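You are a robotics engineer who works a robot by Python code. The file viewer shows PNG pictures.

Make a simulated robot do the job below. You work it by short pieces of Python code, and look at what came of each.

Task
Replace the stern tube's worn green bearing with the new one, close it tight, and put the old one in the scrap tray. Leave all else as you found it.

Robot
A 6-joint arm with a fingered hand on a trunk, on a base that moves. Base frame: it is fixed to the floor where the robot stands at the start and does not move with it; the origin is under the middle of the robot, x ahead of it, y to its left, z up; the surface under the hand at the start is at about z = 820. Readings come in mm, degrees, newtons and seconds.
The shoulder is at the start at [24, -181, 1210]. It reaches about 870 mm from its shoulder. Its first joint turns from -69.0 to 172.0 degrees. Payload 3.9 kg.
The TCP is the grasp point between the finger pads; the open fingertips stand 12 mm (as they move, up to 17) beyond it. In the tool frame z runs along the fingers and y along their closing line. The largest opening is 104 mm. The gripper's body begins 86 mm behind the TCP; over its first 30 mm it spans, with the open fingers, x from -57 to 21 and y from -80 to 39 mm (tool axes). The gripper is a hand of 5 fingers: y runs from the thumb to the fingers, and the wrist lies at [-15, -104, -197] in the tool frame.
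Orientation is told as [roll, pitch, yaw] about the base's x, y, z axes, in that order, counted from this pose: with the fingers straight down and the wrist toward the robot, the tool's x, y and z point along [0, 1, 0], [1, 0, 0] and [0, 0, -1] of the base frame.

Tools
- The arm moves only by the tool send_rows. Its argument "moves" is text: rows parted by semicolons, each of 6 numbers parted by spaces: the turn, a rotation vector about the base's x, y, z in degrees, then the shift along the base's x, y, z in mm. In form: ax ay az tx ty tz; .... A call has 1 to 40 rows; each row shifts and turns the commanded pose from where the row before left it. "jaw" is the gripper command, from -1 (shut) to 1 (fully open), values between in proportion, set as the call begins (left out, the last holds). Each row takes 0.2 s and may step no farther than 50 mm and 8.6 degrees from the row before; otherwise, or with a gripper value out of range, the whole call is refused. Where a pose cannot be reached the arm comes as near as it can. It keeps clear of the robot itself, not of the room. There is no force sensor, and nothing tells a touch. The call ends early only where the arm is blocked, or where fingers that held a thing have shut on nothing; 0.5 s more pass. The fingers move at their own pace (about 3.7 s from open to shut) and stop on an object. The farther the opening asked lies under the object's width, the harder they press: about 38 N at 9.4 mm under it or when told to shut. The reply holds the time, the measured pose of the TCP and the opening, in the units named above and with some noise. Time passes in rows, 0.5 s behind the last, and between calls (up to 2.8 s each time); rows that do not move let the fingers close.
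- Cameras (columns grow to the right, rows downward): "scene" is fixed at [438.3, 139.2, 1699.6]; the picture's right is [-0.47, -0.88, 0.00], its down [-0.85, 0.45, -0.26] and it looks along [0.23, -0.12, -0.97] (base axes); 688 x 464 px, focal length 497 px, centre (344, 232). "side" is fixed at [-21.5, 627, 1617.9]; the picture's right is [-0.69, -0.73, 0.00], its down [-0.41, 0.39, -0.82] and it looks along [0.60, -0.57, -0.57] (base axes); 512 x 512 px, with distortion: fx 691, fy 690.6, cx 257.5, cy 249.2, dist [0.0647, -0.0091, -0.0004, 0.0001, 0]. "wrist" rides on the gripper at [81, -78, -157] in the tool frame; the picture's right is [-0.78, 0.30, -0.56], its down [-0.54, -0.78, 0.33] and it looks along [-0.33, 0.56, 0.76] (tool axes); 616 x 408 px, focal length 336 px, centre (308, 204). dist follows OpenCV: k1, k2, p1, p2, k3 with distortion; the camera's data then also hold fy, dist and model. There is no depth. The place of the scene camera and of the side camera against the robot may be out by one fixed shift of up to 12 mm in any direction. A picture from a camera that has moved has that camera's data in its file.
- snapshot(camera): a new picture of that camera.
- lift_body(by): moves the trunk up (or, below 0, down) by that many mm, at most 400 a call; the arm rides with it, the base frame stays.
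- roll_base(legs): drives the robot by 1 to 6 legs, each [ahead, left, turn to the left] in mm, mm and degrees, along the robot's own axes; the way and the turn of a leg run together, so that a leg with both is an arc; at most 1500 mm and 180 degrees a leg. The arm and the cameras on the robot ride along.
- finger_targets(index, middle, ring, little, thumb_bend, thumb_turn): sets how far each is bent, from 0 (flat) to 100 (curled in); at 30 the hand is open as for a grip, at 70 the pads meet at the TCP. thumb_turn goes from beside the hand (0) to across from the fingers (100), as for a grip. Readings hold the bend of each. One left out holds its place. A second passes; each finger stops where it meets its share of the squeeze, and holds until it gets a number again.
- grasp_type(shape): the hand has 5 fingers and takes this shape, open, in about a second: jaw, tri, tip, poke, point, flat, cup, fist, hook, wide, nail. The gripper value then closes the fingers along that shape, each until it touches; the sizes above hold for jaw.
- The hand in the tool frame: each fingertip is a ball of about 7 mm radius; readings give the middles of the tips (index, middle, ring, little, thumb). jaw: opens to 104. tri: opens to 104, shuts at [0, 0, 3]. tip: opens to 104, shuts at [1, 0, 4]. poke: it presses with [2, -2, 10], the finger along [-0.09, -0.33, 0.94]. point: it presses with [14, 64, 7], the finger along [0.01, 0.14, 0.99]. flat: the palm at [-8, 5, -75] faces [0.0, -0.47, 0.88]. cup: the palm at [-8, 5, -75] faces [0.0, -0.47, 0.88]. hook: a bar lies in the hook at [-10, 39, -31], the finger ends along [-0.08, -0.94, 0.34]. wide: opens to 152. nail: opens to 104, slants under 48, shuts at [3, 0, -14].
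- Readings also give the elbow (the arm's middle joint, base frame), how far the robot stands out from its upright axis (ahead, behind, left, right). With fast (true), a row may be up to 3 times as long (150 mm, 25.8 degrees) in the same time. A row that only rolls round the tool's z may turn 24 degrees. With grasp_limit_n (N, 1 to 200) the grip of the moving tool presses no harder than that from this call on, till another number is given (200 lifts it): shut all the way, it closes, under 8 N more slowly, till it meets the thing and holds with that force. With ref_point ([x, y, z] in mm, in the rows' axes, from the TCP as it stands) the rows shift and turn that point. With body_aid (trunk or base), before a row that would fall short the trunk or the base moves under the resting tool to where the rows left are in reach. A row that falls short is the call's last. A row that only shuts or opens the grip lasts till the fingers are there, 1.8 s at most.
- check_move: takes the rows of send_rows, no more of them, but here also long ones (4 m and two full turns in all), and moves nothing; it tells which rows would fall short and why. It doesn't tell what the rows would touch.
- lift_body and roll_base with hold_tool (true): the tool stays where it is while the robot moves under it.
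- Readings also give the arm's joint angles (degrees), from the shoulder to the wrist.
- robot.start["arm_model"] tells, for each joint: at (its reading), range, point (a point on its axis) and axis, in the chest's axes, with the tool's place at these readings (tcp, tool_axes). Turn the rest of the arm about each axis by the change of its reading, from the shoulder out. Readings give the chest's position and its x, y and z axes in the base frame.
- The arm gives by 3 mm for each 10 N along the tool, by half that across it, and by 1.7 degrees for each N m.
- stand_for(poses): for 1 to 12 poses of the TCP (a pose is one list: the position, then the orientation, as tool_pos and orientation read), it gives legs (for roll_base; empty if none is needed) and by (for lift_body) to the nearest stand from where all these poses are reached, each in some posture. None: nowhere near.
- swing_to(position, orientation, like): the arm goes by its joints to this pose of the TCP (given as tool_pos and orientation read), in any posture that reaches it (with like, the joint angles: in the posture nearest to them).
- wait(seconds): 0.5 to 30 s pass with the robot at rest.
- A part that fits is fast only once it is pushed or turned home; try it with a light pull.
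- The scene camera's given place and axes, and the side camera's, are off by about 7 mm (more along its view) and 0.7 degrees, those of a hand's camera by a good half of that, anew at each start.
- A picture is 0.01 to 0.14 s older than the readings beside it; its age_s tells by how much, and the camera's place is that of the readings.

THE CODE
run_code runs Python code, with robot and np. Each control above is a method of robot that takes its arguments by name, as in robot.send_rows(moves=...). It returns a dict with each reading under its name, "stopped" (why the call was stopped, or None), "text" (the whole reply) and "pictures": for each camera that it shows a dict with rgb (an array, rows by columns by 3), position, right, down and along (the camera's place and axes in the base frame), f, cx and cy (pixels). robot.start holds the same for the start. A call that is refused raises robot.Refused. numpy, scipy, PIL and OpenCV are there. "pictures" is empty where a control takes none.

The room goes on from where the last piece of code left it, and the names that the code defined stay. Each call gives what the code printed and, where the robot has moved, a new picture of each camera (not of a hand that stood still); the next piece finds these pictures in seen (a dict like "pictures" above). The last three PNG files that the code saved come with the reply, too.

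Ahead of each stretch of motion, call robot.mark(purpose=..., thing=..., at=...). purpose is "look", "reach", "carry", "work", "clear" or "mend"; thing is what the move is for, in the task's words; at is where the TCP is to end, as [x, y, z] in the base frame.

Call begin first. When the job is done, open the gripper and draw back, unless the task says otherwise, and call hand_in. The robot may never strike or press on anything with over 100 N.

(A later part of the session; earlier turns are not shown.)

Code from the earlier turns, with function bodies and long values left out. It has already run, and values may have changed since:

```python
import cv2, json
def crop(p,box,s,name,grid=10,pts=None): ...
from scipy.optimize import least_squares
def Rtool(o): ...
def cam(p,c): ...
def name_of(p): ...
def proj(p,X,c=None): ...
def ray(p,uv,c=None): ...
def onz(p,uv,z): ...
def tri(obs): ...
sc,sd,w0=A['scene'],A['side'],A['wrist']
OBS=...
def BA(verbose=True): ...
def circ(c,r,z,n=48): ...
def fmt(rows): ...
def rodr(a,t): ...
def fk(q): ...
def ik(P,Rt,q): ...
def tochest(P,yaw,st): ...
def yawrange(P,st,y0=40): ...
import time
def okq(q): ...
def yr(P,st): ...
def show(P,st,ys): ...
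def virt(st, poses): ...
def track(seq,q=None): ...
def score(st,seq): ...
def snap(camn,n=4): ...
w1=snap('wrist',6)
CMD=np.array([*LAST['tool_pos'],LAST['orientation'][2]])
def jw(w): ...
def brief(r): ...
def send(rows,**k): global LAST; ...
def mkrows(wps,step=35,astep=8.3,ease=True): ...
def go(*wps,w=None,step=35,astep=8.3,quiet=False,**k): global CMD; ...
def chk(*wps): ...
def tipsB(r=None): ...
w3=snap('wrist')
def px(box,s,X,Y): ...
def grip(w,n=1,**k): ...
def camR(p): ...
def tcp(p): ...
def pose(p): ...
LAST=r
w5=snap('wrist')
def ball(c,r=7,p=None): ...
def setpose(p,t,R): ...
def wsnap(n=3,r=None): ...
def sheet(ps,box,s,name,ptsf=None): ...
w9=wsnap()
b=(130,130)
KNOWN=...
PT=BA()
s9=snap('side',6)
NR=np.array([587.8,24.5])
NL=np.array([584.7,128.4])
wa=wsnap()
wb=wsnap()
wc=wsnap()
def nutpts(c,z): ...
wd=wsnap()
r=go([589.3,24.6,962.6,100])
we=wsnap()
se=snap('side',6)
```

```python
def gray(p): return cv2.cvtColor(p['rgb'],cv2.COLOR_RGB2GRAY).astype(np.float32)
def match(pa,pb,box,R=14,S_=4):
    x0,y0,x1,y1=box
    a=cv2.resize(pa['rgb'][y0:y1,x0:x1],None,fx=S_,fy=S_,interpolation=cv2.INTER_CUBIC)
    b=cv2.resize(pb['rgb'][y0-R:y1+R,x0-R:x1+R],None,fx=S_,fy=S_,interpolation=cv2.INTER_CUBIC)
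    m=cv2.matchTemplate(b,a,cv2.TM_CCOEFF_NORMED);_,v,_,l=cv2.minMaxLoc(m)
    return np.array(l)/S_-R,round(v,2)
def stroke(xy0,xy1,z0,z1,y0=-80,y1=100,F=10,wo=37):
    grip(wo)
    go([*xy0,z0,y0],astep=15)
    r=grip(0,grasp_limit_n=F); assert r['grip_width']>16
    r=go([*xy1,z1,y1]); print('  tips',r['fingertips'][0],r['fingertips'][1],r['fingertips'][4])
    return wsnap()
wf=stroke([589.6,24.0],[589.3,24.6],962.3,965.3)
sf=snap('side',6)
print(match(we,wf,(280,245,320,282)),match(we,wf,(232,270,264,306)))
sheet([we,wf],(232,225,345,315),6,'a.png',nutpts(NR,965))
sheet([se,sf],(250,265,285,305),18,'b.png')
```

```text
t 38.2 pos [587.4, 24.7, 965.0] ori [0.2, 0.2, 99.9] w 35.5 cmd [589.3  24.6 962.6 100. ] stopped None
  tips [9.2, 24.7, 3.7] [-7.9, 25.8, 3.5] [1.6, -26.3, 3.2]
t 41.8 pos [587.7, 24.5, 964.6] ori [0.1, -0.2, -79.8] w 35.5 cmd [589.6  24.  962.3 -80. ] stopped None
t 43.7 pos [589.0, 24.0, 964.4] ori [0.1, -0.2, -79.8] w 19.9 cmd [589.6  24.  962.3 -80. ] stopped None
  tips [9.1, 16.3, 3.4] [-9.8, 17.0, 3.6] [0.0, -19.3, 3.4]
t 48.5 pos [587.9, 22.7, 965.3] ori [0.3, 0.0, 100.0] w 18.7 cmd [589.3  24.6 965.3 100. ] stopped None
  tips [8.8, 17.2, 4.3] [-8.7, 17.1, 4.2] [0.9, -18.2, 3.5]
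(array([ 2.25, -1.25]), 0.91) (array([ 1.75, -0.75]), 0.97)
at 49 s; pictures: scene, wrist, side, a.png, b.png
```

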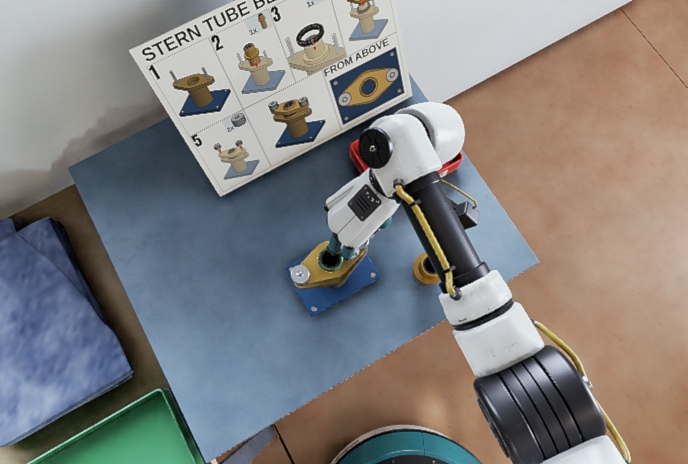

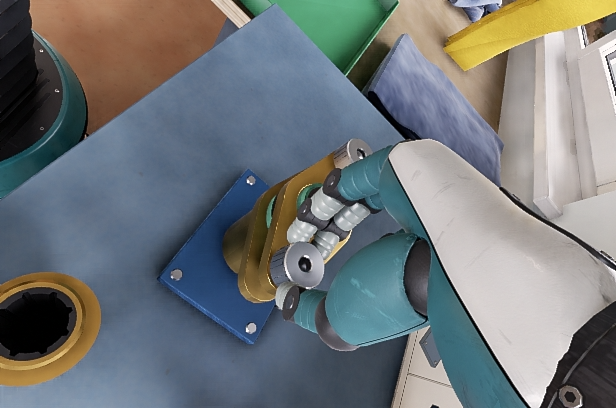

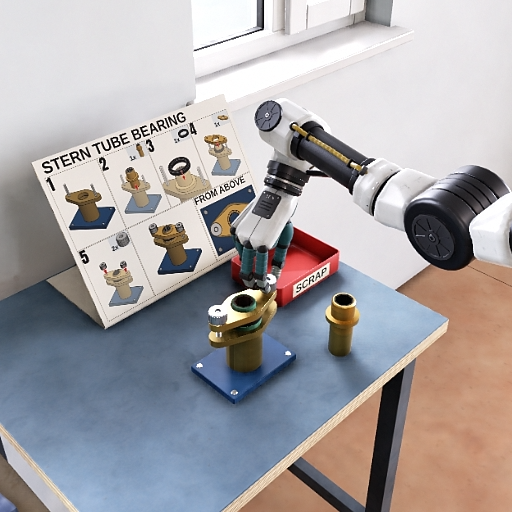

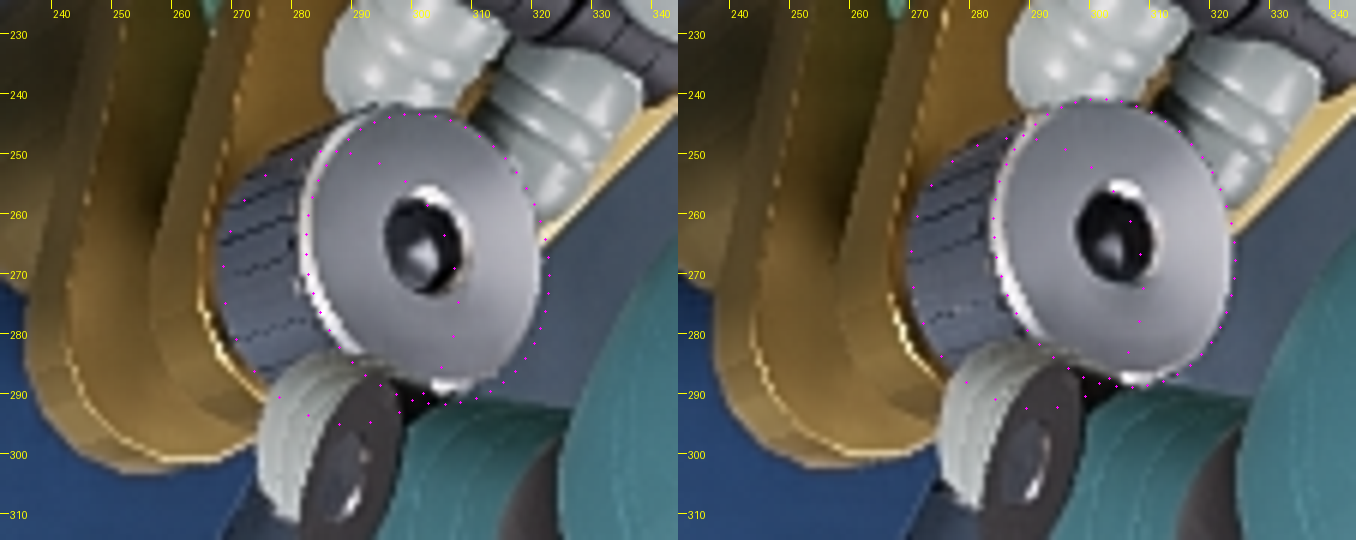

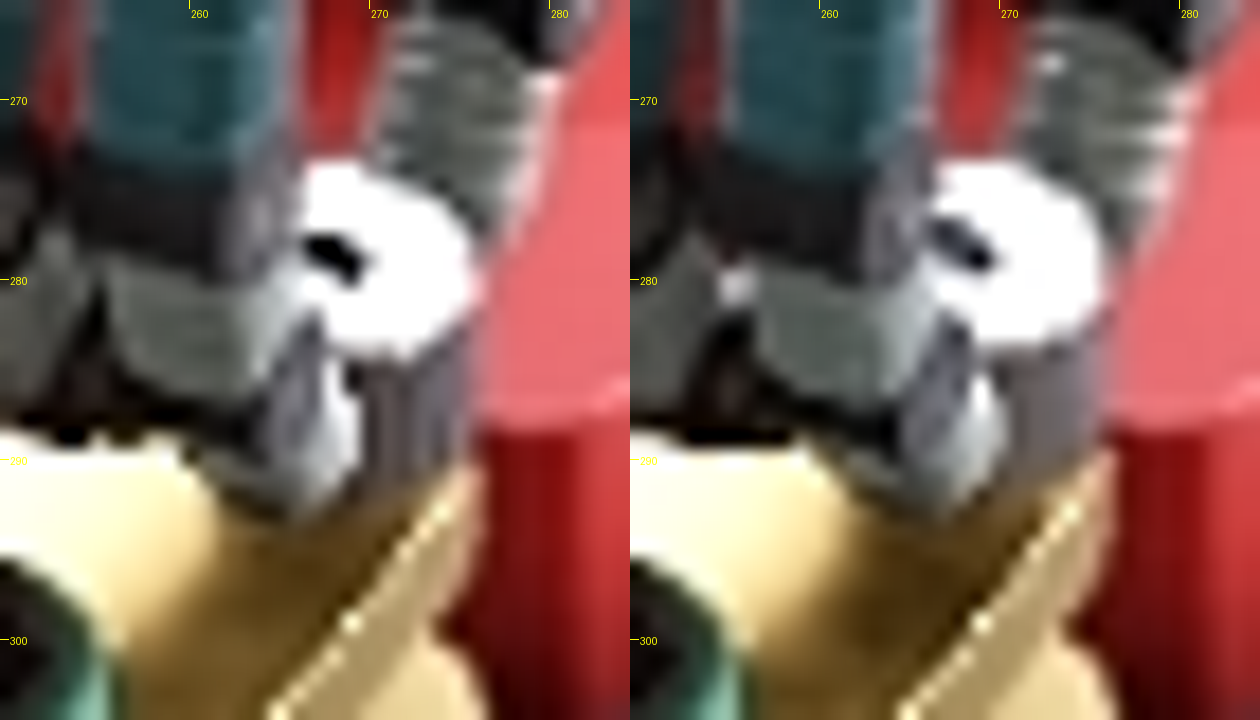

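```python
WS=[wf];z0=962.3
for k in range(4):
    z0+=0.65
    p=stroke([589.3,24.2],[589.3,24.9],z0,z0+3.3);WS.append(p)
    a,b_=match(we,p,(280,245,320,282)),match(we,p,(232,270,264,306))
    off=LAST['tool_pos'][2]-CMD[2]
    print('== off',round(off,1),'nut-flange px',a[0]-b_[0],a[1],b_[1])
    if off>1.3: break
sheet(WS[-3:],(242,225,345,315),5,'a.png',nutpts(NR,965))
```

```text
t 50.0 pos [591.1, 22.6, 966.7] ori [0.3, 0.1, 99.9] w 38.0 cmd [589.3  24.6 965.3 100. ] stopped None
  tips [9.2, 24.7, 4.4] [-9.6, 25.6, 4.1] [0.2, -26.8, 2.7]
t 53.1 pos [588.9, 24.5, 965.2] ori [0.3, 0.2, -80.2] w 38.0 cmd [589.3   24.2  962.95 -80.  ] stopped None
t 54.9 pos [589.2, 23.0, 965.9] ori [0.1, -0.1, -80.1] w 21.4 cmd [589.3   24.2  962.95 -80.  ] stopped None
  tips [9.5, 15.4, 3.1] [-9.6, 16.7, 4.3] [0.0, -19.4, 2.5]
t 59.8 pos [588.3, 23.5, 964.4] ori [0.1, -0.4, 100.1] w 22.3 cmd [589.3   24.9  966.25 100.  ] stopped None
  tips [8.7, 16.2, 4.5] [-8.5, 16.4, 4.6] [1.5, -19.2, 1.1]
== off -1.8 nut-flange px [ 1.75 -1.  ] 0.89 0.96
t 61.3 pos [590.9, 24.1, 967.1] ori [0.1, -0.1, 100.0] w 36.1 cmd [589.3   24.9  966.25 100.  ] stopped None
  tips [8.1, 25.8, 4.6] [-8.0, 25.8, 3.6] [-0.3, -26.5, 2.5]
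t 64.4 pos [589.4, 23.0, 963.2] ori [0.2, -0.1, -80.3] w 36.1 cmd [589.3  24.2 963.6 -80. ] stopped None
t 66.2 pos [589.5, 23.0, 963.1] ori [0.2, 0.0, -80.0] w 21.3 cmd [589.3  24.2 963.6 -80. ] stopped None
  tips [9.1, 14.2, 4.3] [-8.5, 15.5, 4.2] [-0.3, -20.2, 2.9]
t 71.2 pos [587.8, 24.7, 966.3] ori [0.0, -0.2, 100.0] w 20.3 cmd [589.3  24.9 966.9 100. ] stopped None
  tips [9.4, 15.6, 3.9] [-8.5, 15.5, 4.2] [1.5, -18.9, 2.6]
== off -0.6 nut-flange px [ 2.75 -0.5 ] 0.87 0.95
t 72.7 pos [589.5, 23.2, 966.1] ori [0.1, 0.1, 99.6] w 38.2 cmd [589.3  24.9 966.9 100. ] stopped None
  tips [8.9, 26.0, 3.7] [-7.6, 26.4, 3.4] [-0.7, -25.6, 3.7]
t 75.8 pos [588.7, 21.9, 965.0] ori [0.0, -0.1, -80.2] w 38.2 cmd [589.3   24.2  964.25 -80.  ] stopped None
t 77.5 pos [588.7, 22.2, 964.8] ori [0.0, -0.1, -80.0] w 18.3 cmd [589.3   24.2  964.25 -80.  ] stopped None
  tips [8.4, 13.7, 4.0] [-7.8, 14.7, 3.9] [0.2, -21.0, 3.4]
t 82.7 pos [588.6, 23.9, 965.8] ori [0.1, -0.5, 100.1] w 19.7 cmd [589.3   24.9  967.55 100.  ] stopped None
  tips [8.6, 16.2, 3.5] [-9.4, 15.0, 3.5] [0.8, -19.6, 0.9]
== off -1.7 nut-flange px [ 2.75 -2.  ] 0.88 0.97
t 84.2 pos [591.0, 20.7, 966.6] ori [0.2, -0.1, 99.7] w 39.7 cmd [589.3   24.9  967.55 100.  ] stopped None
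  tips [8.5, 25.8, 4.4] [-9.0, 25.2, 4.2] [0.8, -26.7, 3.6]
t 87.3 pos [589.1, 21.3, 965.1] ori [0.3, 0.1, -80.6] w 39.7 cmd [589.3  24.2 964.9 -80. ] stopped None
t 89.3 pos [589.4, 21.3, 965.0] ori [0.1, 0.1, -80.3] w 21.3 cmd [589.3  24.2 964.9 -80. ] stopped None
  tips [7.7, 13.2, 4.0] [-8.7, 14.8, 3.8] [0.1, -21.9, 2.2]
t 94.2 pos [587.8, 23.6, 964.5] ori [0.0, -0.3, 99.8] w 20.3 cmd [589.3  24.9 968.2 100. ] stopped None
  tips [8.7, 14.5, 4.1] [-8.5, 15.4, 4.2] [0.4, -20.6, 2.4]
== off -3.7 nut-flange px [ 3.25 -1.75] 0.86 0.97
at 94 s; pictures: scene, wrist, side, a.png
```

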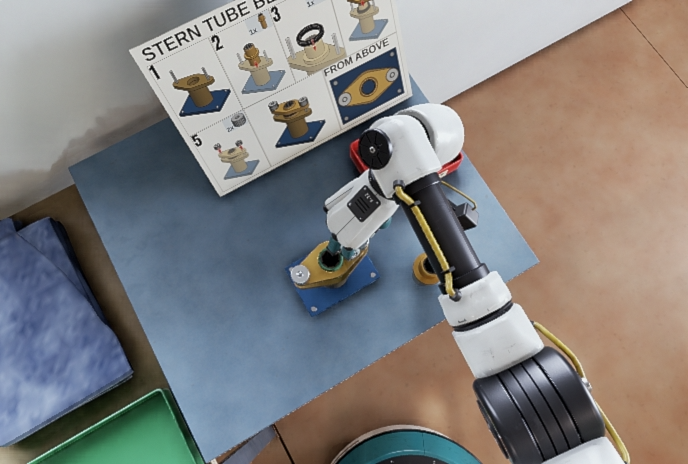

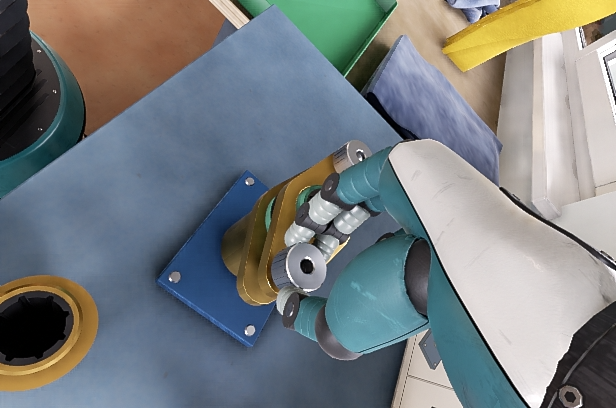

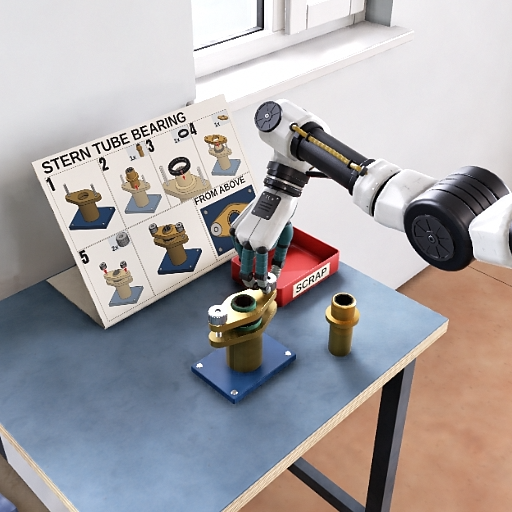

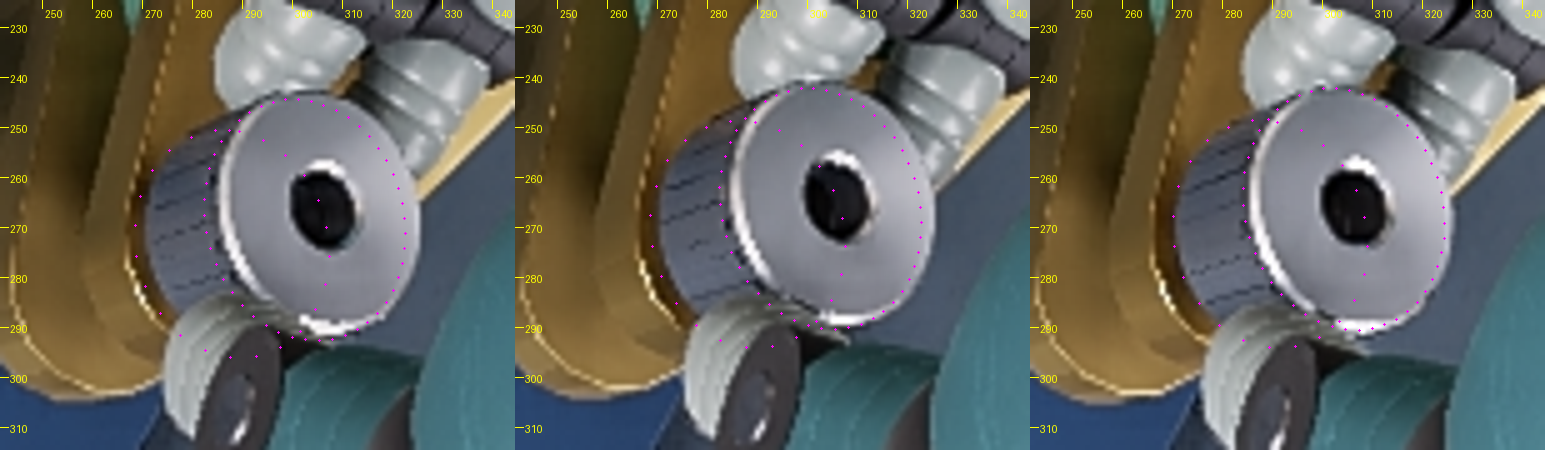

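```python
import re
def truecmd():
    est=[]
    for s in(0,.25,.5,.75):
        t=robot.check_move(moves=fmt([[0,0,0,s,s,s]]))['text']
        F=np.array(json.loads(re.search(r'base frame\): (\[\[.*\]\])',t).group(1)))
        est.append(F-np.array(LAST['fingertips'])@Rtool([0.1,0,CMD[3]]).T-s)
    return np.mean(est,0)
t0=time.time();print(truecmd(),CMD,LAST['tool_pos'],time.time()-t0);print(LAST['text'])
```

```text
[[587.97  20.61 966.96]
 [588.94  19.73 966.84]
 [588.35  20.05 966.07]
 [588.32  19.67 966.89]
 [588.45  20.73 967.27]] [589.3  24.9 968.2 100. ] [587.8, 23.6, 964.5] 0.4510831832885742
t: 94.2
tool_pos: [587.8, 23.6, 964.5]
orientation: [0.0, -0.3, 99.8]
grip_width: 20.3
shape: tri
bend: [64.0, 64.0, 100.0, 100.0, 59.0, 100.0]
fingertips: [[8.7, 14.5, 4.1], [-8.5, 15.4, 4.2], [-24.9, -5.1, -65.6], [-37.2, -4.6, -69.8], [0.4, -20.6, 2.4]]
joint angles: [63.6, 20.9, 0.0, 33.2, 46.9, -103.2, -94.5]
elbow: [308.5, -13.4, 1190.2]
joints allow a turn about the tool's z of: [210.0, 0.0]
trunk travel left (down, up): [-405.0, 52.0]
robot x, y, heading: [-56.8, 194.6, 16.0]
stands out: [642.0, 303.0, 297.0, 498.0]
chest position: [-84.9, 184.5, 1301.0]
chest axes: [[0.9616, 0.2742, -0.0096], [-0.2742, 0.9617, 0.0012], [0.0096, 0.0015, 1.0]]
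at 94 s; pictures: scene, wrist, side
```

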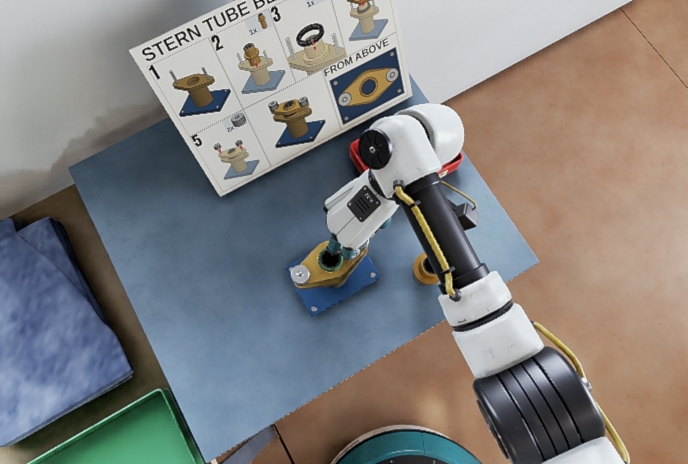

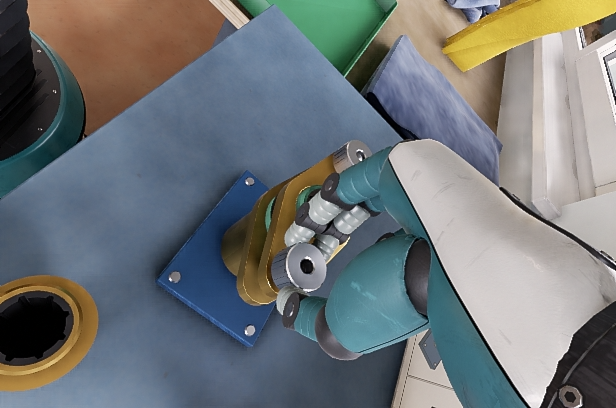

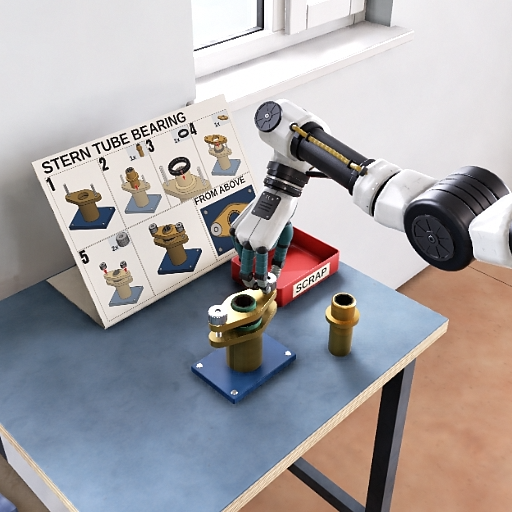

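```python
def sync(v=False):
    global CMD
    c=truecmd().mean(0)
    if v: print('   sync',c,'d',c-CMD[:3])
    CMD=np.array([*c,CMD[3]])
def stroke(xy,z0,z1,y0=-80,y1=100,F=10,wo=37,v=True,a1=12):
    sync(v)
    go([*xy,z0,CMD[3]],w=wo,quiet=True);grip(wo);sync(v)
    go([*xy,z0,y0],astep=18);sync(v)
    r=grip(0,grasp_limit_n=F); assert r['grip_width']>16;sync(v)
    r=go([*xy,z0+(z1-z0)/15,y0+(y1-y0)/15],[*xy,z1,y1],astep=8.3 if a1 is None else a1); print('  tips',r['fingertips'][0],r['fingertips'][1],r['fingertips'][4]);sync(v)
    return wsnap()
ztop=969.2
p=stroke(NR,ztop-2,ztop+0.5,a1=None);WS.append(p)
a,b_=match(we,p,(280,245,320,282)),match(we,p,(232,270,264,306));print((a[0]-b_[0])@[.93,-.37]/1.08)
sheet(WS[-2:],(242,225,345,315),5,'a.png',nutpts(NR,970))
```

```text
sync [588.41  20.16 966.81] d [-0.89 -4.74 -1.39]
t 96.7 pos [587.6, 23.5, 967.4] ori [0.1, -0.3, 99.7] w 38.5 cmd [587.8  24.5 967.2 100. ] stopped None
  tips [9.0, 26.0, 4.1] [-8.0, 26.0, 4.0] [0.1, -26.3, 2.9]
   sync [587.72  24.67 967.27] d [-0.08  0.17  0.07]
t 99.9 pos [587.3, 24.9, 966.6] ori [0.0, -0.2, -80.0] w 38.5 cmd [587.8  24.5 967.2 -80. ] stopped None
   sync [587.53  24.23 967.27] d [-0.27 -0.27  0.07]
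t 101.6 pos [587.1, 24.6, 966.5] ori [0.0, -0.2, -80.0] w 23.6 cmd [587.53  24.23 967.27 -80.  ] stopped None
  tips [9.1, 16.9, 4.1] [-9.3, 17.5, 3.8] [-0.2, -18.5, 1.5]
   sync [587.56  24.64 967.21] d [ 0.03  0.41 -0.06]
t 106.6 pos [588.1, 25.0, 969.9] ori [0.0, -0.4, 99.8] w 22.6 cmd [587.8  24.5 969.7 100. ] stopped None
  tips [8.2, 15.3, 2.3] [-9.1, 16.4, 3.8] [-0.2, -18.5, 1.5]
   sync [587.84  24.33 969.1 ] d [ 0.04 -0.17 -0.6 ]
7.402777777777778
at 107 s; pictures: scene, wrist, side, a.png
```

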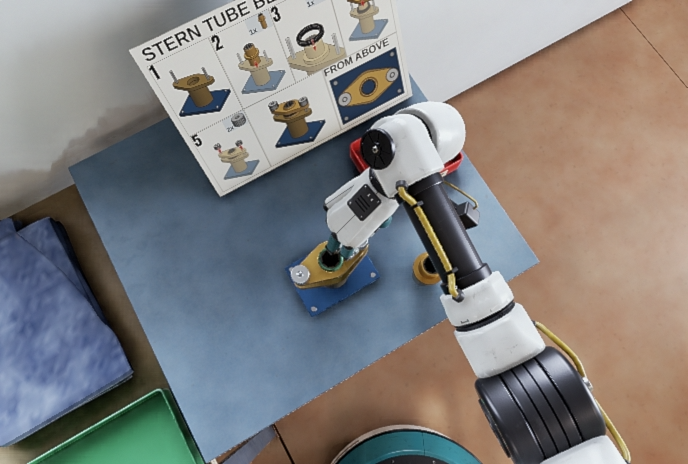

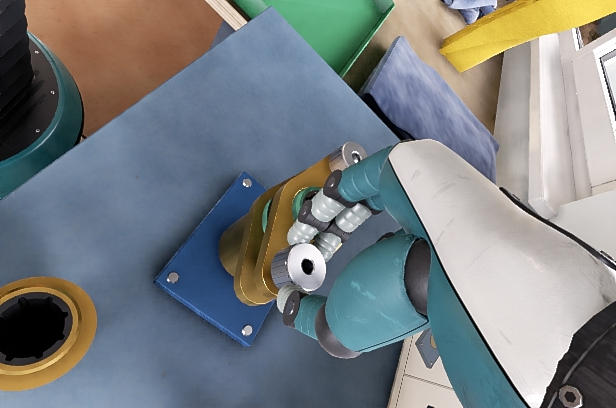

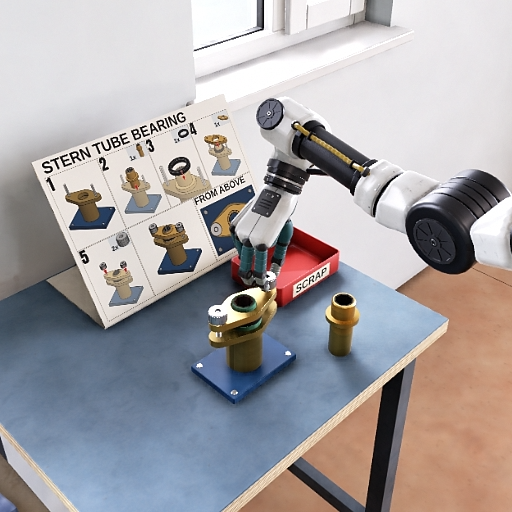

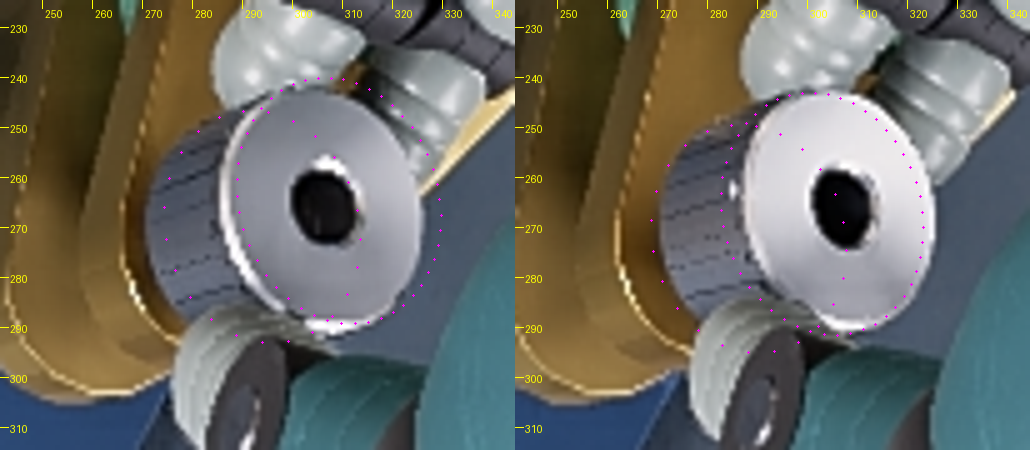

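```python
o=[(w0,(116,259.8)),(w1,(105.2,276.2)),(w3,(237.3,243.7)),(w5,(253.3,237.4))]
X=tri(o);print('spot',X,[proj(p,X)-uv for p,uv in o],proj(w9,X))
robot.mark(purpose='carry',thing='right knurled nut',at=[470,50,836])
r=go([*NR,975,100],step=3)
assert r['tool_pos'][2]>973.3
r=go([*NR,1000,100],step=8)
wg=wsnap();sg=snap('side',6)
CP=np.array(LAST['chest position']);CA=np.array(LAST['chest axes']).T
def yr2(P):
    out=[]
    for y in range(-90,121,15):
        q=np.array([35,15,0,70,0,-80,16-y],float)
        q,ok,s,_=ik(*tochest(P,y,(0,0,0,0)),q)
        if ok and okq(q) and s>.1: out.append(y)
    return out
for P in([470,50,836],[470,50,1000],[470,120,836],[470,190,836],[500,250,836],[560,260,836],[570,-170,836],[460,-170,836],[710,60,836],[590,-80,836],[700,-130,925],[690,-110,925],[506,-63,915],[506,-63,1040],[*NL,965],[*NL,1000]):print(P,yr2(P))
crop(wg,(180,180,345,345),6,'a.png',pts=nutpts(NR,1003)(wg))
crop(sg,(230,240,300,310),12,'b.png',pts=proj(sg,np.vstack([circ(NR,4,964,12),circ(NR,4,949,12)])))
```

```text
spot [591.73 -43.29 820.87] [array([ 0.12, -0.18]), array([-0.13,  0.2 ]), array([-0.24,  0.16]), array([ 0.21, -0.21])] [165.03 371.21]
t 107.3 pos [588.6, 24.0, 974.2] ori [-0.1, -0.3, 99.8] w 22.6 cmd [587.8  24.5 975.  100. ] stopped None
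t 109.2 pos [587.6, 24.0, 998.2] ori [0.0, -0.1, 99.6] w 19.0 cmd [ 587.8   24.5 1000.   100. ] stopped None
[470, 50, 836] [-90, -75, -60, -45, -30, -15, 0, 15, 30, 45, 60, 75, 90, 105, 120]
[470, 50, 1000] [-60, -45, -30, -15, 0, 15, 30, 45, 60, 75, 90]
[470, 120, 836] [-90, -30, -15, 0, 15, 30, 45, 60, 75, 90, 105, 120]
[470, 190, 836] [15, 30, 45, 60, 75, 90, 105, 120]
[500, 250, 836] [45, 60, 75, 90, 105]
[560, 260, 836] [30, 45, 60, 75]
[570, -170, 836] [-90, -75, -60, -45, -30, -15, 0, 15, 30, 45]
[460, -170, 836] [-90, -75, -60, -45, -30, -15, 0, 15, 30, 45, 60, 75, 90, 105]
[710, 60, 836] []
[590, -80, 836] [-75, -60, -45, -30, -15, 0, 15, 30, 45]
[700, -130, 925] []
[690, -110, 925] [-30, -15, 0]
[506, -63, 915] [-90, -75, -60, -45, -30, -15, 0, 15, 30, 45, 60, 75, 90, 105]
[506, -63, 1040] [-45, -30, -15, 0, 15, 30, 45, 60, 75, 90]
[np.float64(584.7), np.float64(128.4), 965] [-90, -75, -60, -45, -30, -15, 0, 15, 30, 45, 60, 75, 90]
[np.float64(584.7), np.float64(128.4), 1000] [-90, -75, -60, -45, -30, -15, 0, 15, 30, 45, 60, 75, 90, 105]
at 109 s; pictures: scene, wrist, side, a.png, b.png
```

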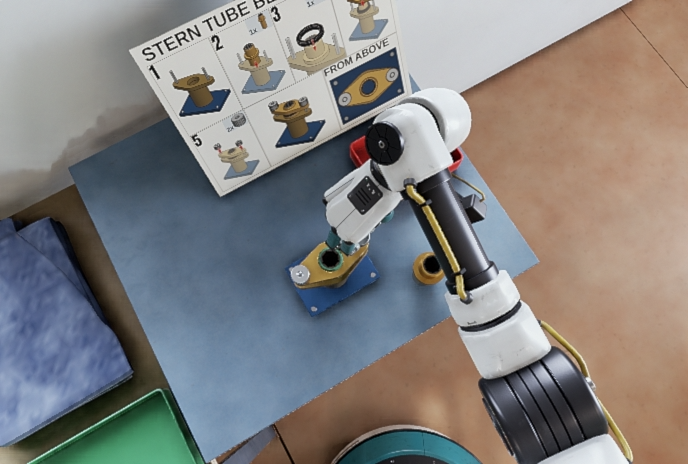

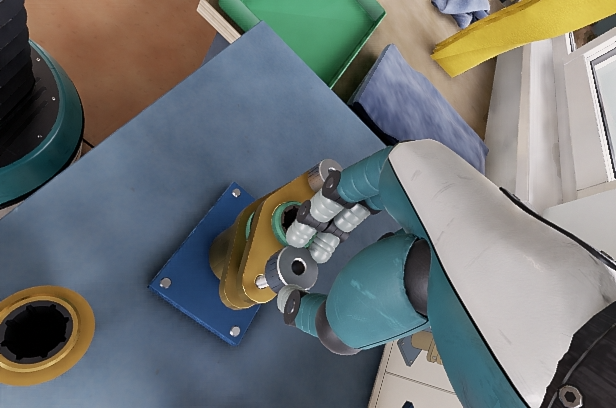

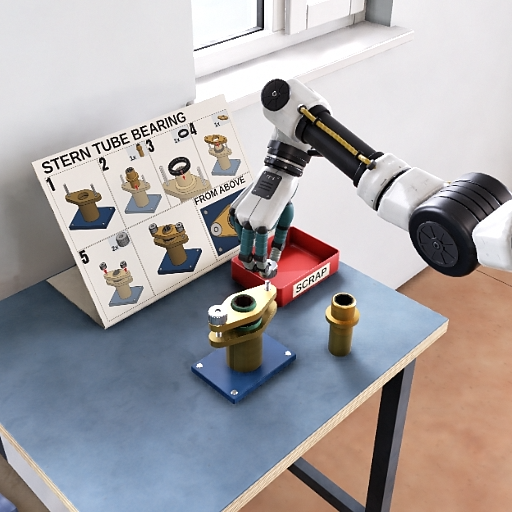

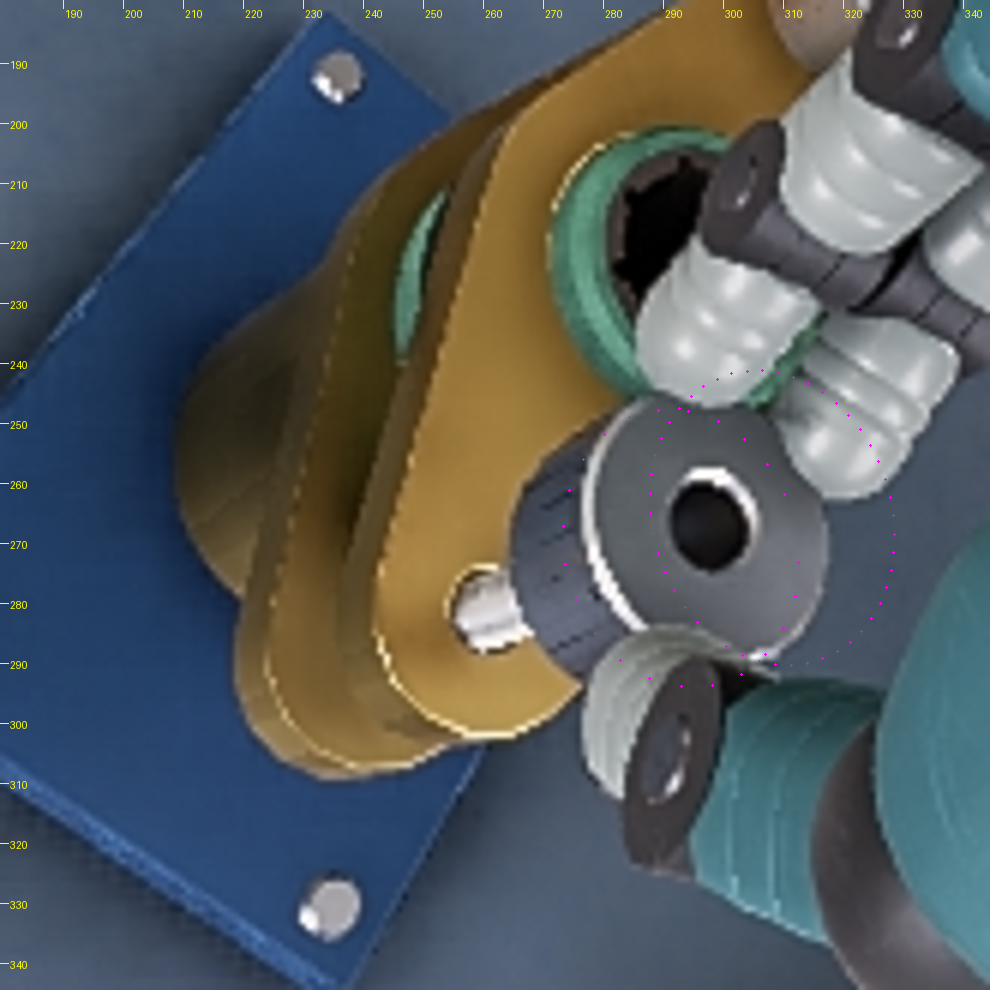

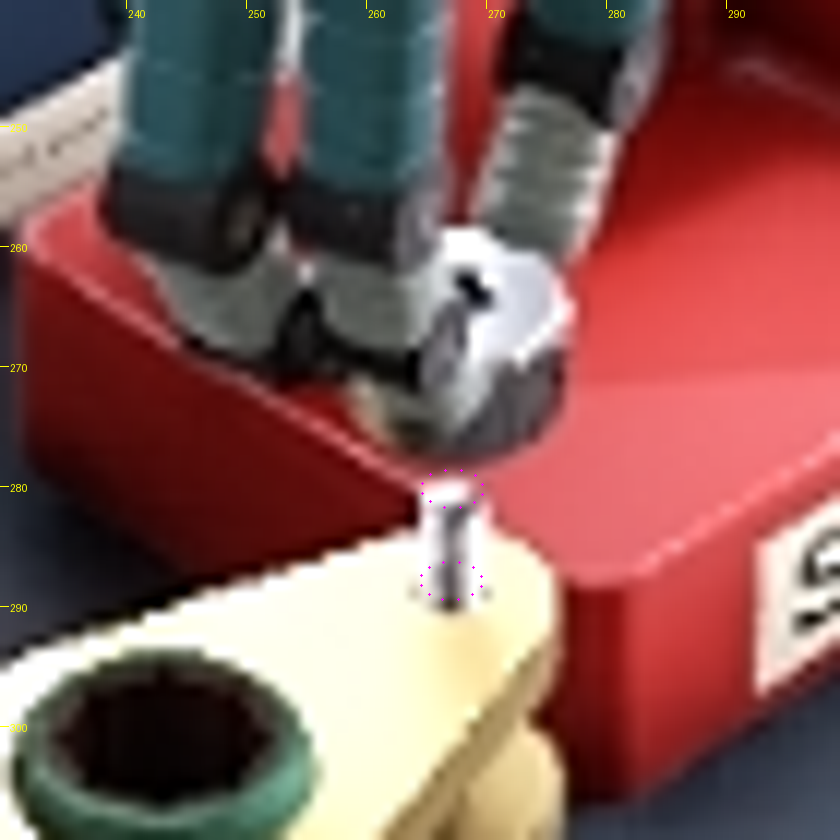

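```python
wh=wsnap()
print(match(wg,wh,(278,250,316,284)))
WT=setpose(w0,np.zeros(3),np.eye(3))   # wrist camera in the tool frame
def fitdisc(uvs,rad,c0,p=WT,cen=None,n0=(0,0,-1.),extra=None):
    def parts(x):
        n=np.array([x[3],x[4],n0[2]]);return x[:3],n/np.linalg.norm(n)
    def rr(c,n,uv):
        t,d=ray(p,uv);X=t+d*((c-t)@n)/(d@n);return np.linalg.norm(X-c)
    def f(x):
        c,n=parts(x);r=[rr(c,n,uv)-rad for uv in uvs]
        if cen is not None:r+=list((proj(p,c)-cen)*.6)
        for uv2,rad2,h in (extra or []): r+=[rr(c-h*n,n,uv)-rad2 for uv in uv2]
        return r
    s=least_squares(f,[*c0,0,0]);c,n=parts(s.x);return c,n,np.std(s.fun)
b=(180,180)
top=[px(b,6,*q) for q in[(583,505),(590,560),(610,605),(600,438),(630,405),(828,550),(820,500),(815,615),(770,657),(790,450)]]
bot=[px(b,6,*q) for q in[(510,540),(520,495),(548,453),(520,600),(545,650)]]
print(fitdisc(top,13.4,[0,0,3],cen=px(b,6,714,519),extra=[(bot,13.5,15.3)]))
chk([590,-45,995,70],[592,-75,960,40],[592,-75,842,20])
print(LAST['fingertips'])
```

```text
(array([0., 0.]), 1.0)
(array([ 2.05, -0.07,  4.14]), array([ 0.05,  0.05, -1.  ]), np.float64(0.2787844950619272))
every row is in reach
[[8.9, 16.2, 4.7], [-8.2, 15.4, 3.9], [-25.2, -4.7, -65.2], [-36.8, -6.0, -69.9], [-0.5, -19.2, 3.0]]
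at 109 s; pictures: scene, wrist, side
```

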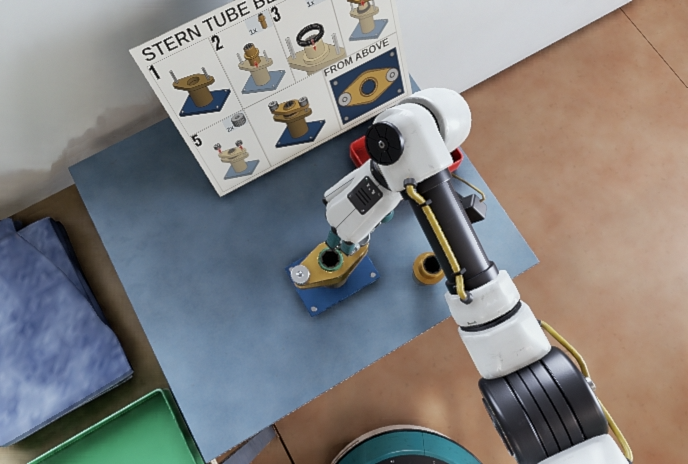

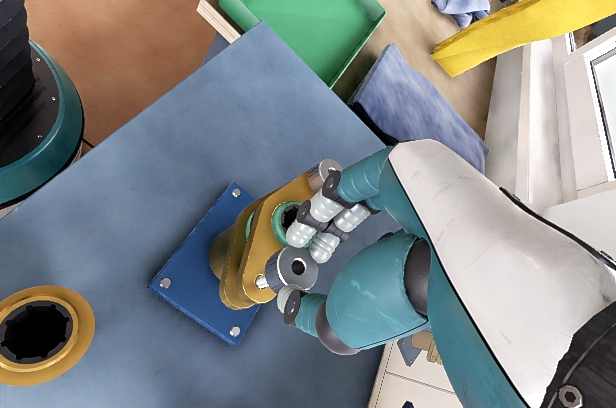

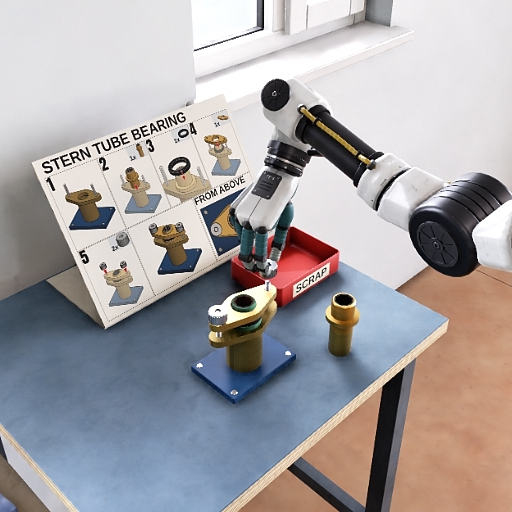

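```python
robot.mark(purpose='carry',thing='right knurled nut',at=[580,-125,841])
sync()
path=[[587.5,14,1000,96,6],[585,-60,992,62,20],[581,-112,950,35,20],[580,-125,900,25,20],[580,-125,860,25,20],[580,-125,848,25,6]]
chk(*path)
r=go(*path)
wi=wsnap()
print(match(wg,wi,(278,250,316,284)))
sheet([wg,wi],(242,225,345,315),6,'a.png')
```

```text
every row is in reach
t 113.7 pos [578.9, -125.2, 847.9] ori [0.2, -0.2, 25.0] w 18.9 cmd [ 580. -125.  848.   25.] stopped None
(array([ 1.25, -0.75]), 0.34)
at 114 s; pictures: scene, wrist, side, a.png
```

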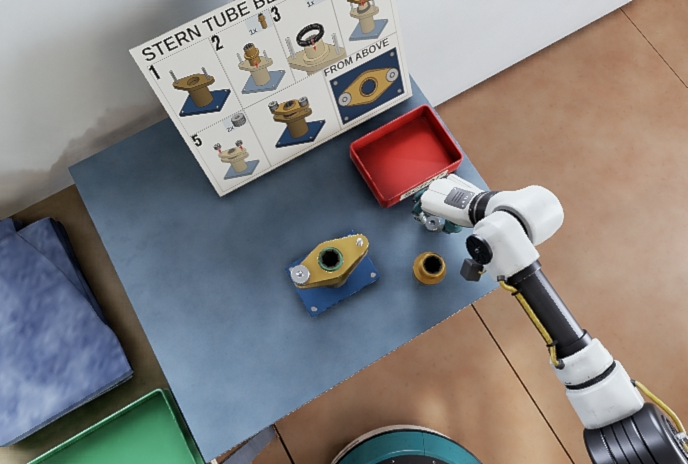

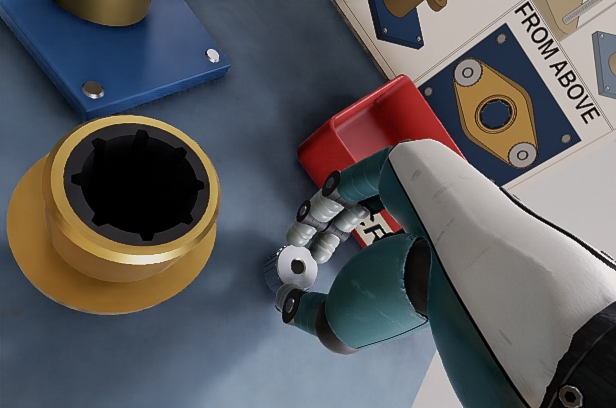

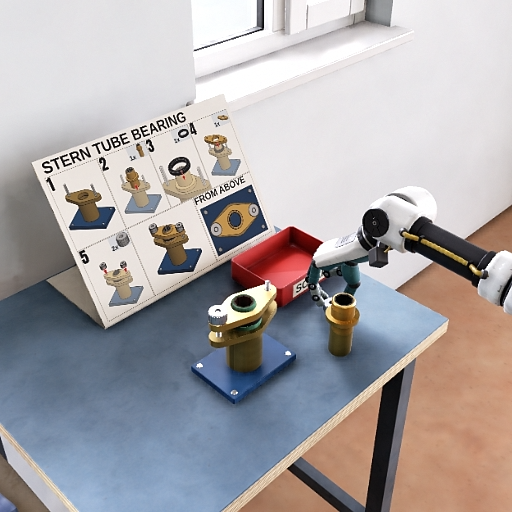

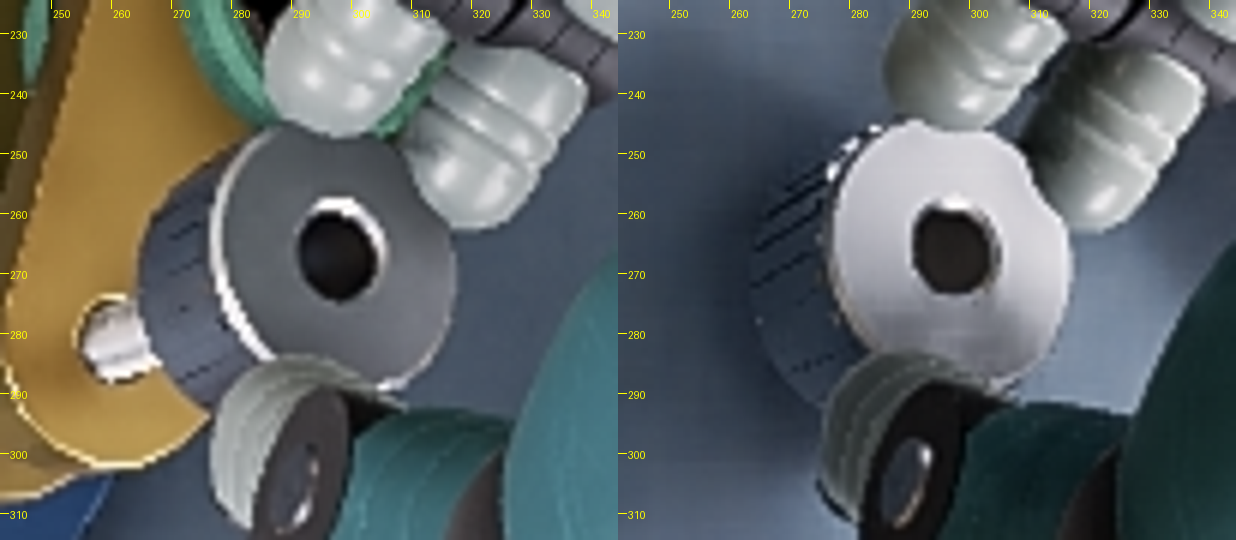

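```python
sync(True)
r=go([580,-125,840.3,25],step=3)
r=grip(37)
wj=wsnap()
robot.mark(purpose='reach',thing='left knurled nut',at=[585,128,964])
sync(True)
path=[[580,-125,870,25,15],[582,-100,980,0],[584,20,1010,-45],[*NL,1000,-80],[*NL,985,-80,15]]
chk(*path,[*NL,964,-80],[*NL,964,10],[*NL,964,100])
r=go(*path)
wk=wsnap();ck=snap('scene');sk=snap('side')
sheet([wi,wj],(242,225,345,315),6,'a.png',nutpts([580,-125],837))
crop(wk,(200,200,360,360),6,'b.png',pts=nutpts(NL,965.2)(wk))
```

```text
sync [ 580.04 -125.31  847.6 ] d [ 0.04 -0.31 -0.4 ]
t 114.8 pos [580.2, -124.7, 842.5] ori [0.2, -0.3, 25.0] w 19.3 cmd [ 580.  -125.   840.3   25. ] stopped None
t 116.1 pos [580.0, -124.4, 842.1] ori [0.2, -0.2, 25.0] w 37.2 cmd [ 580.  -125.   840.3   25. ] stopped None
  tips [8.1, 26.0, 4.1] [-8.9, 25.5, 4.2] [-0.1, -26.7, 3.3]
   sync [ 579.97 -124.64  840.9 ] d [-0.03  0.36  0.6 ]
every row is in reach
t 120.2 pos [582.7, 127.8, 984.6] ori [0.2, 0.2, -80.4] w 37.2 cmd [584.7 128.4 985.  -80. ] stopped None
at 120 s; pictures: scene, wrist, side, a.png, b.png
```

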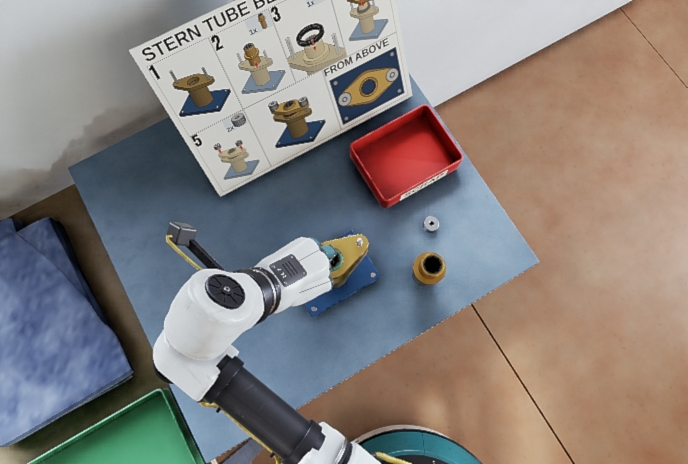

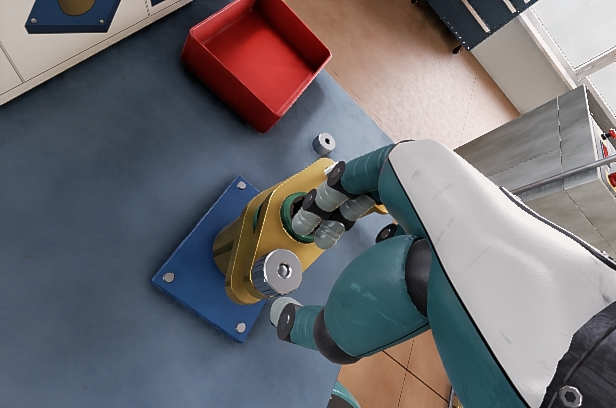

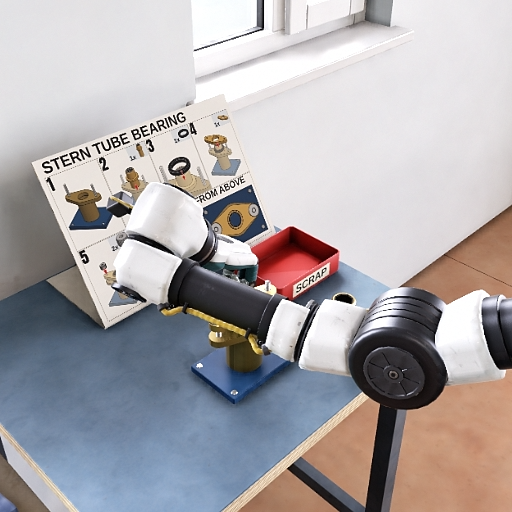

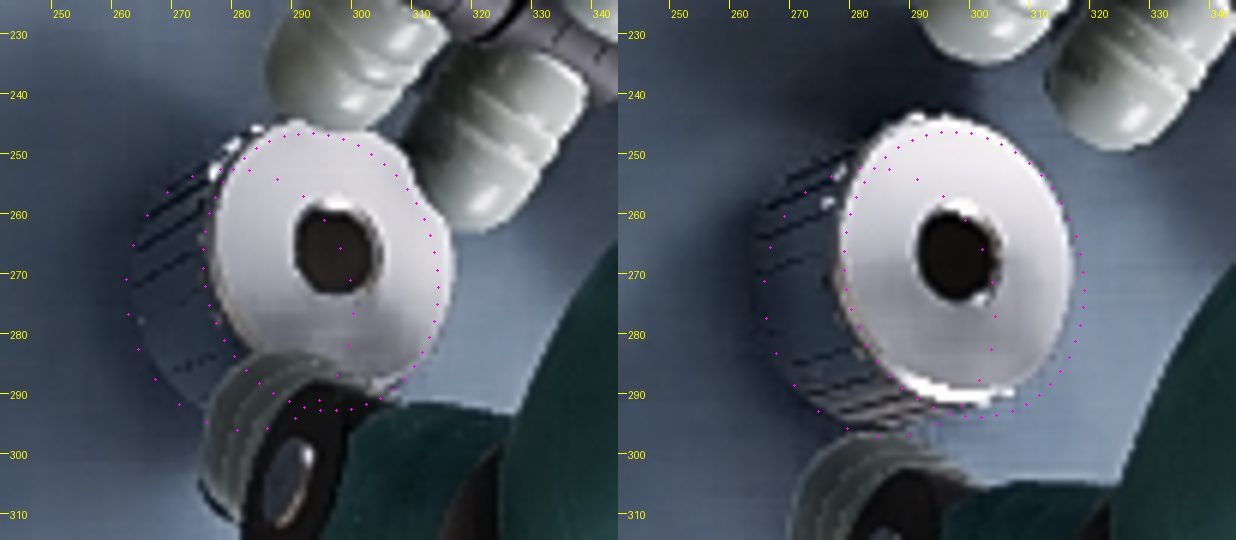

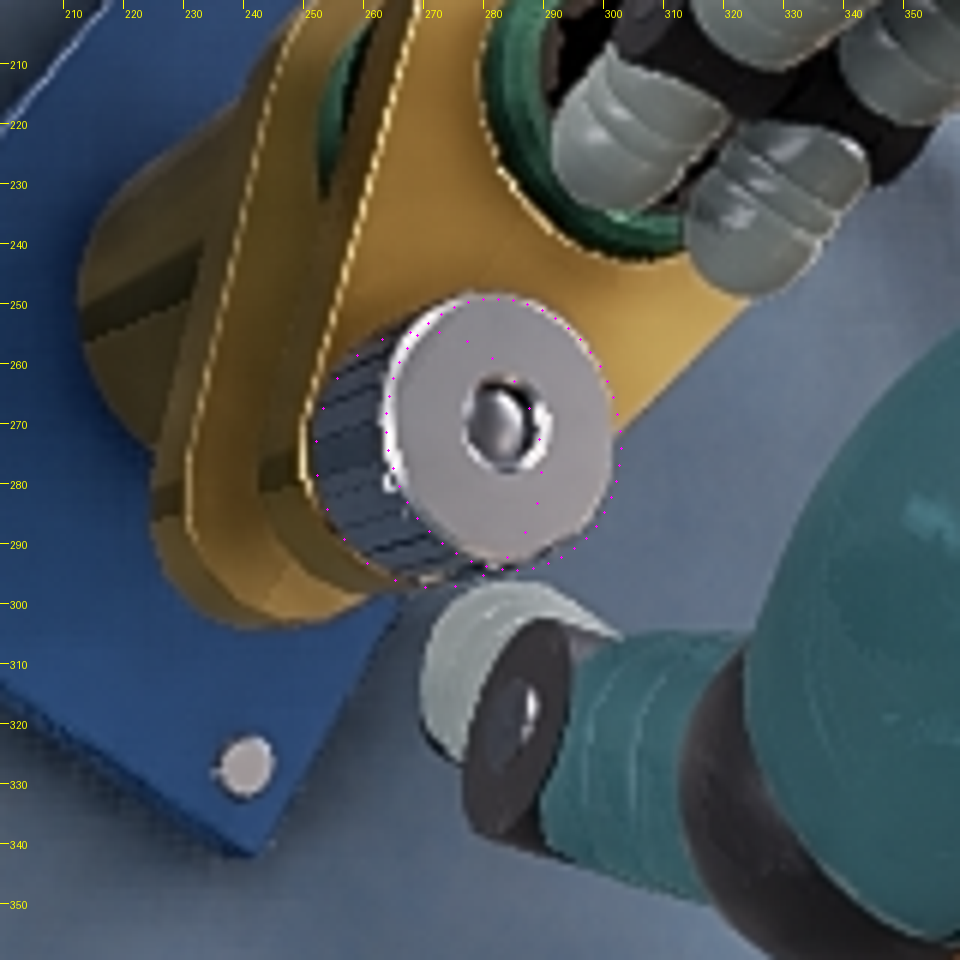

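```python
print(onz(wk,px((200,200),6,505,423),965.1), onz(wc,(79.5,303),965.1))
NL=np.array([584.7,128.0]);CC=(NR+NL)/2
TN1=onz(wj,px((242,225),6,960-618,254),837);print(TN1)
sync(True)
r=go([*NL,963.3,-80],step=8)
robot.mark(purpose='work',thing='left knurled nut: unscrew',at=[585,128,965])
r=grip(0,grasp_limit_n=18)
wl=wsnap();sync(True)
r=go([*NL,963.3,-55]);print(r['fingertips'])
wm=wsnap()
sheet([wl,wm],(255,225,345,315),8,'a.png',nutpts(NL,965))
```

```text
[585.4  127.82 965.1 ] [584.96 127.77 965.1 ]
[ 580.35 -123.21  837.  ]
   sync [584.37 127.74 985.02] d [-0.33 -0.66  0.02]
t 121.3 pos [585.4, 128.4, 962.5] ori [0.0, 0.3, -80.3] w 37.2 cmd [584.7 128.  963.3 -80. ] stopped None
t 122.8 pos [585.5, 128.8, 962.3] ori [0.1, 0.2, -80.3] w 20.4 cmd [584.7 128.  963.3 -80. ] stopped None
  tips [8.9, 15.9, 3.6] [-9.2, 15.7, 3.3] [-0.2, -16.9, 1.6]
   sync [584.83 128.54 963.07] d [ 0.13  0.54 -0.23]
t 124.0 pos [583.3, 126.8, 963.8] ori [-0.2, 0.1, -55.6] w 20.3 cmd [584.7 128.  963.3 -55. ] stopped None
[[8.3, 16.6, 3.8], [-9.9, 14.1, 3.4], [-25.1, -3.8, -66.0], [-36.6, -5.7, -70.2], [4.8, -16.4, 1.9]]
at 124 s; pictures: scene, wrist, side, a.png
```

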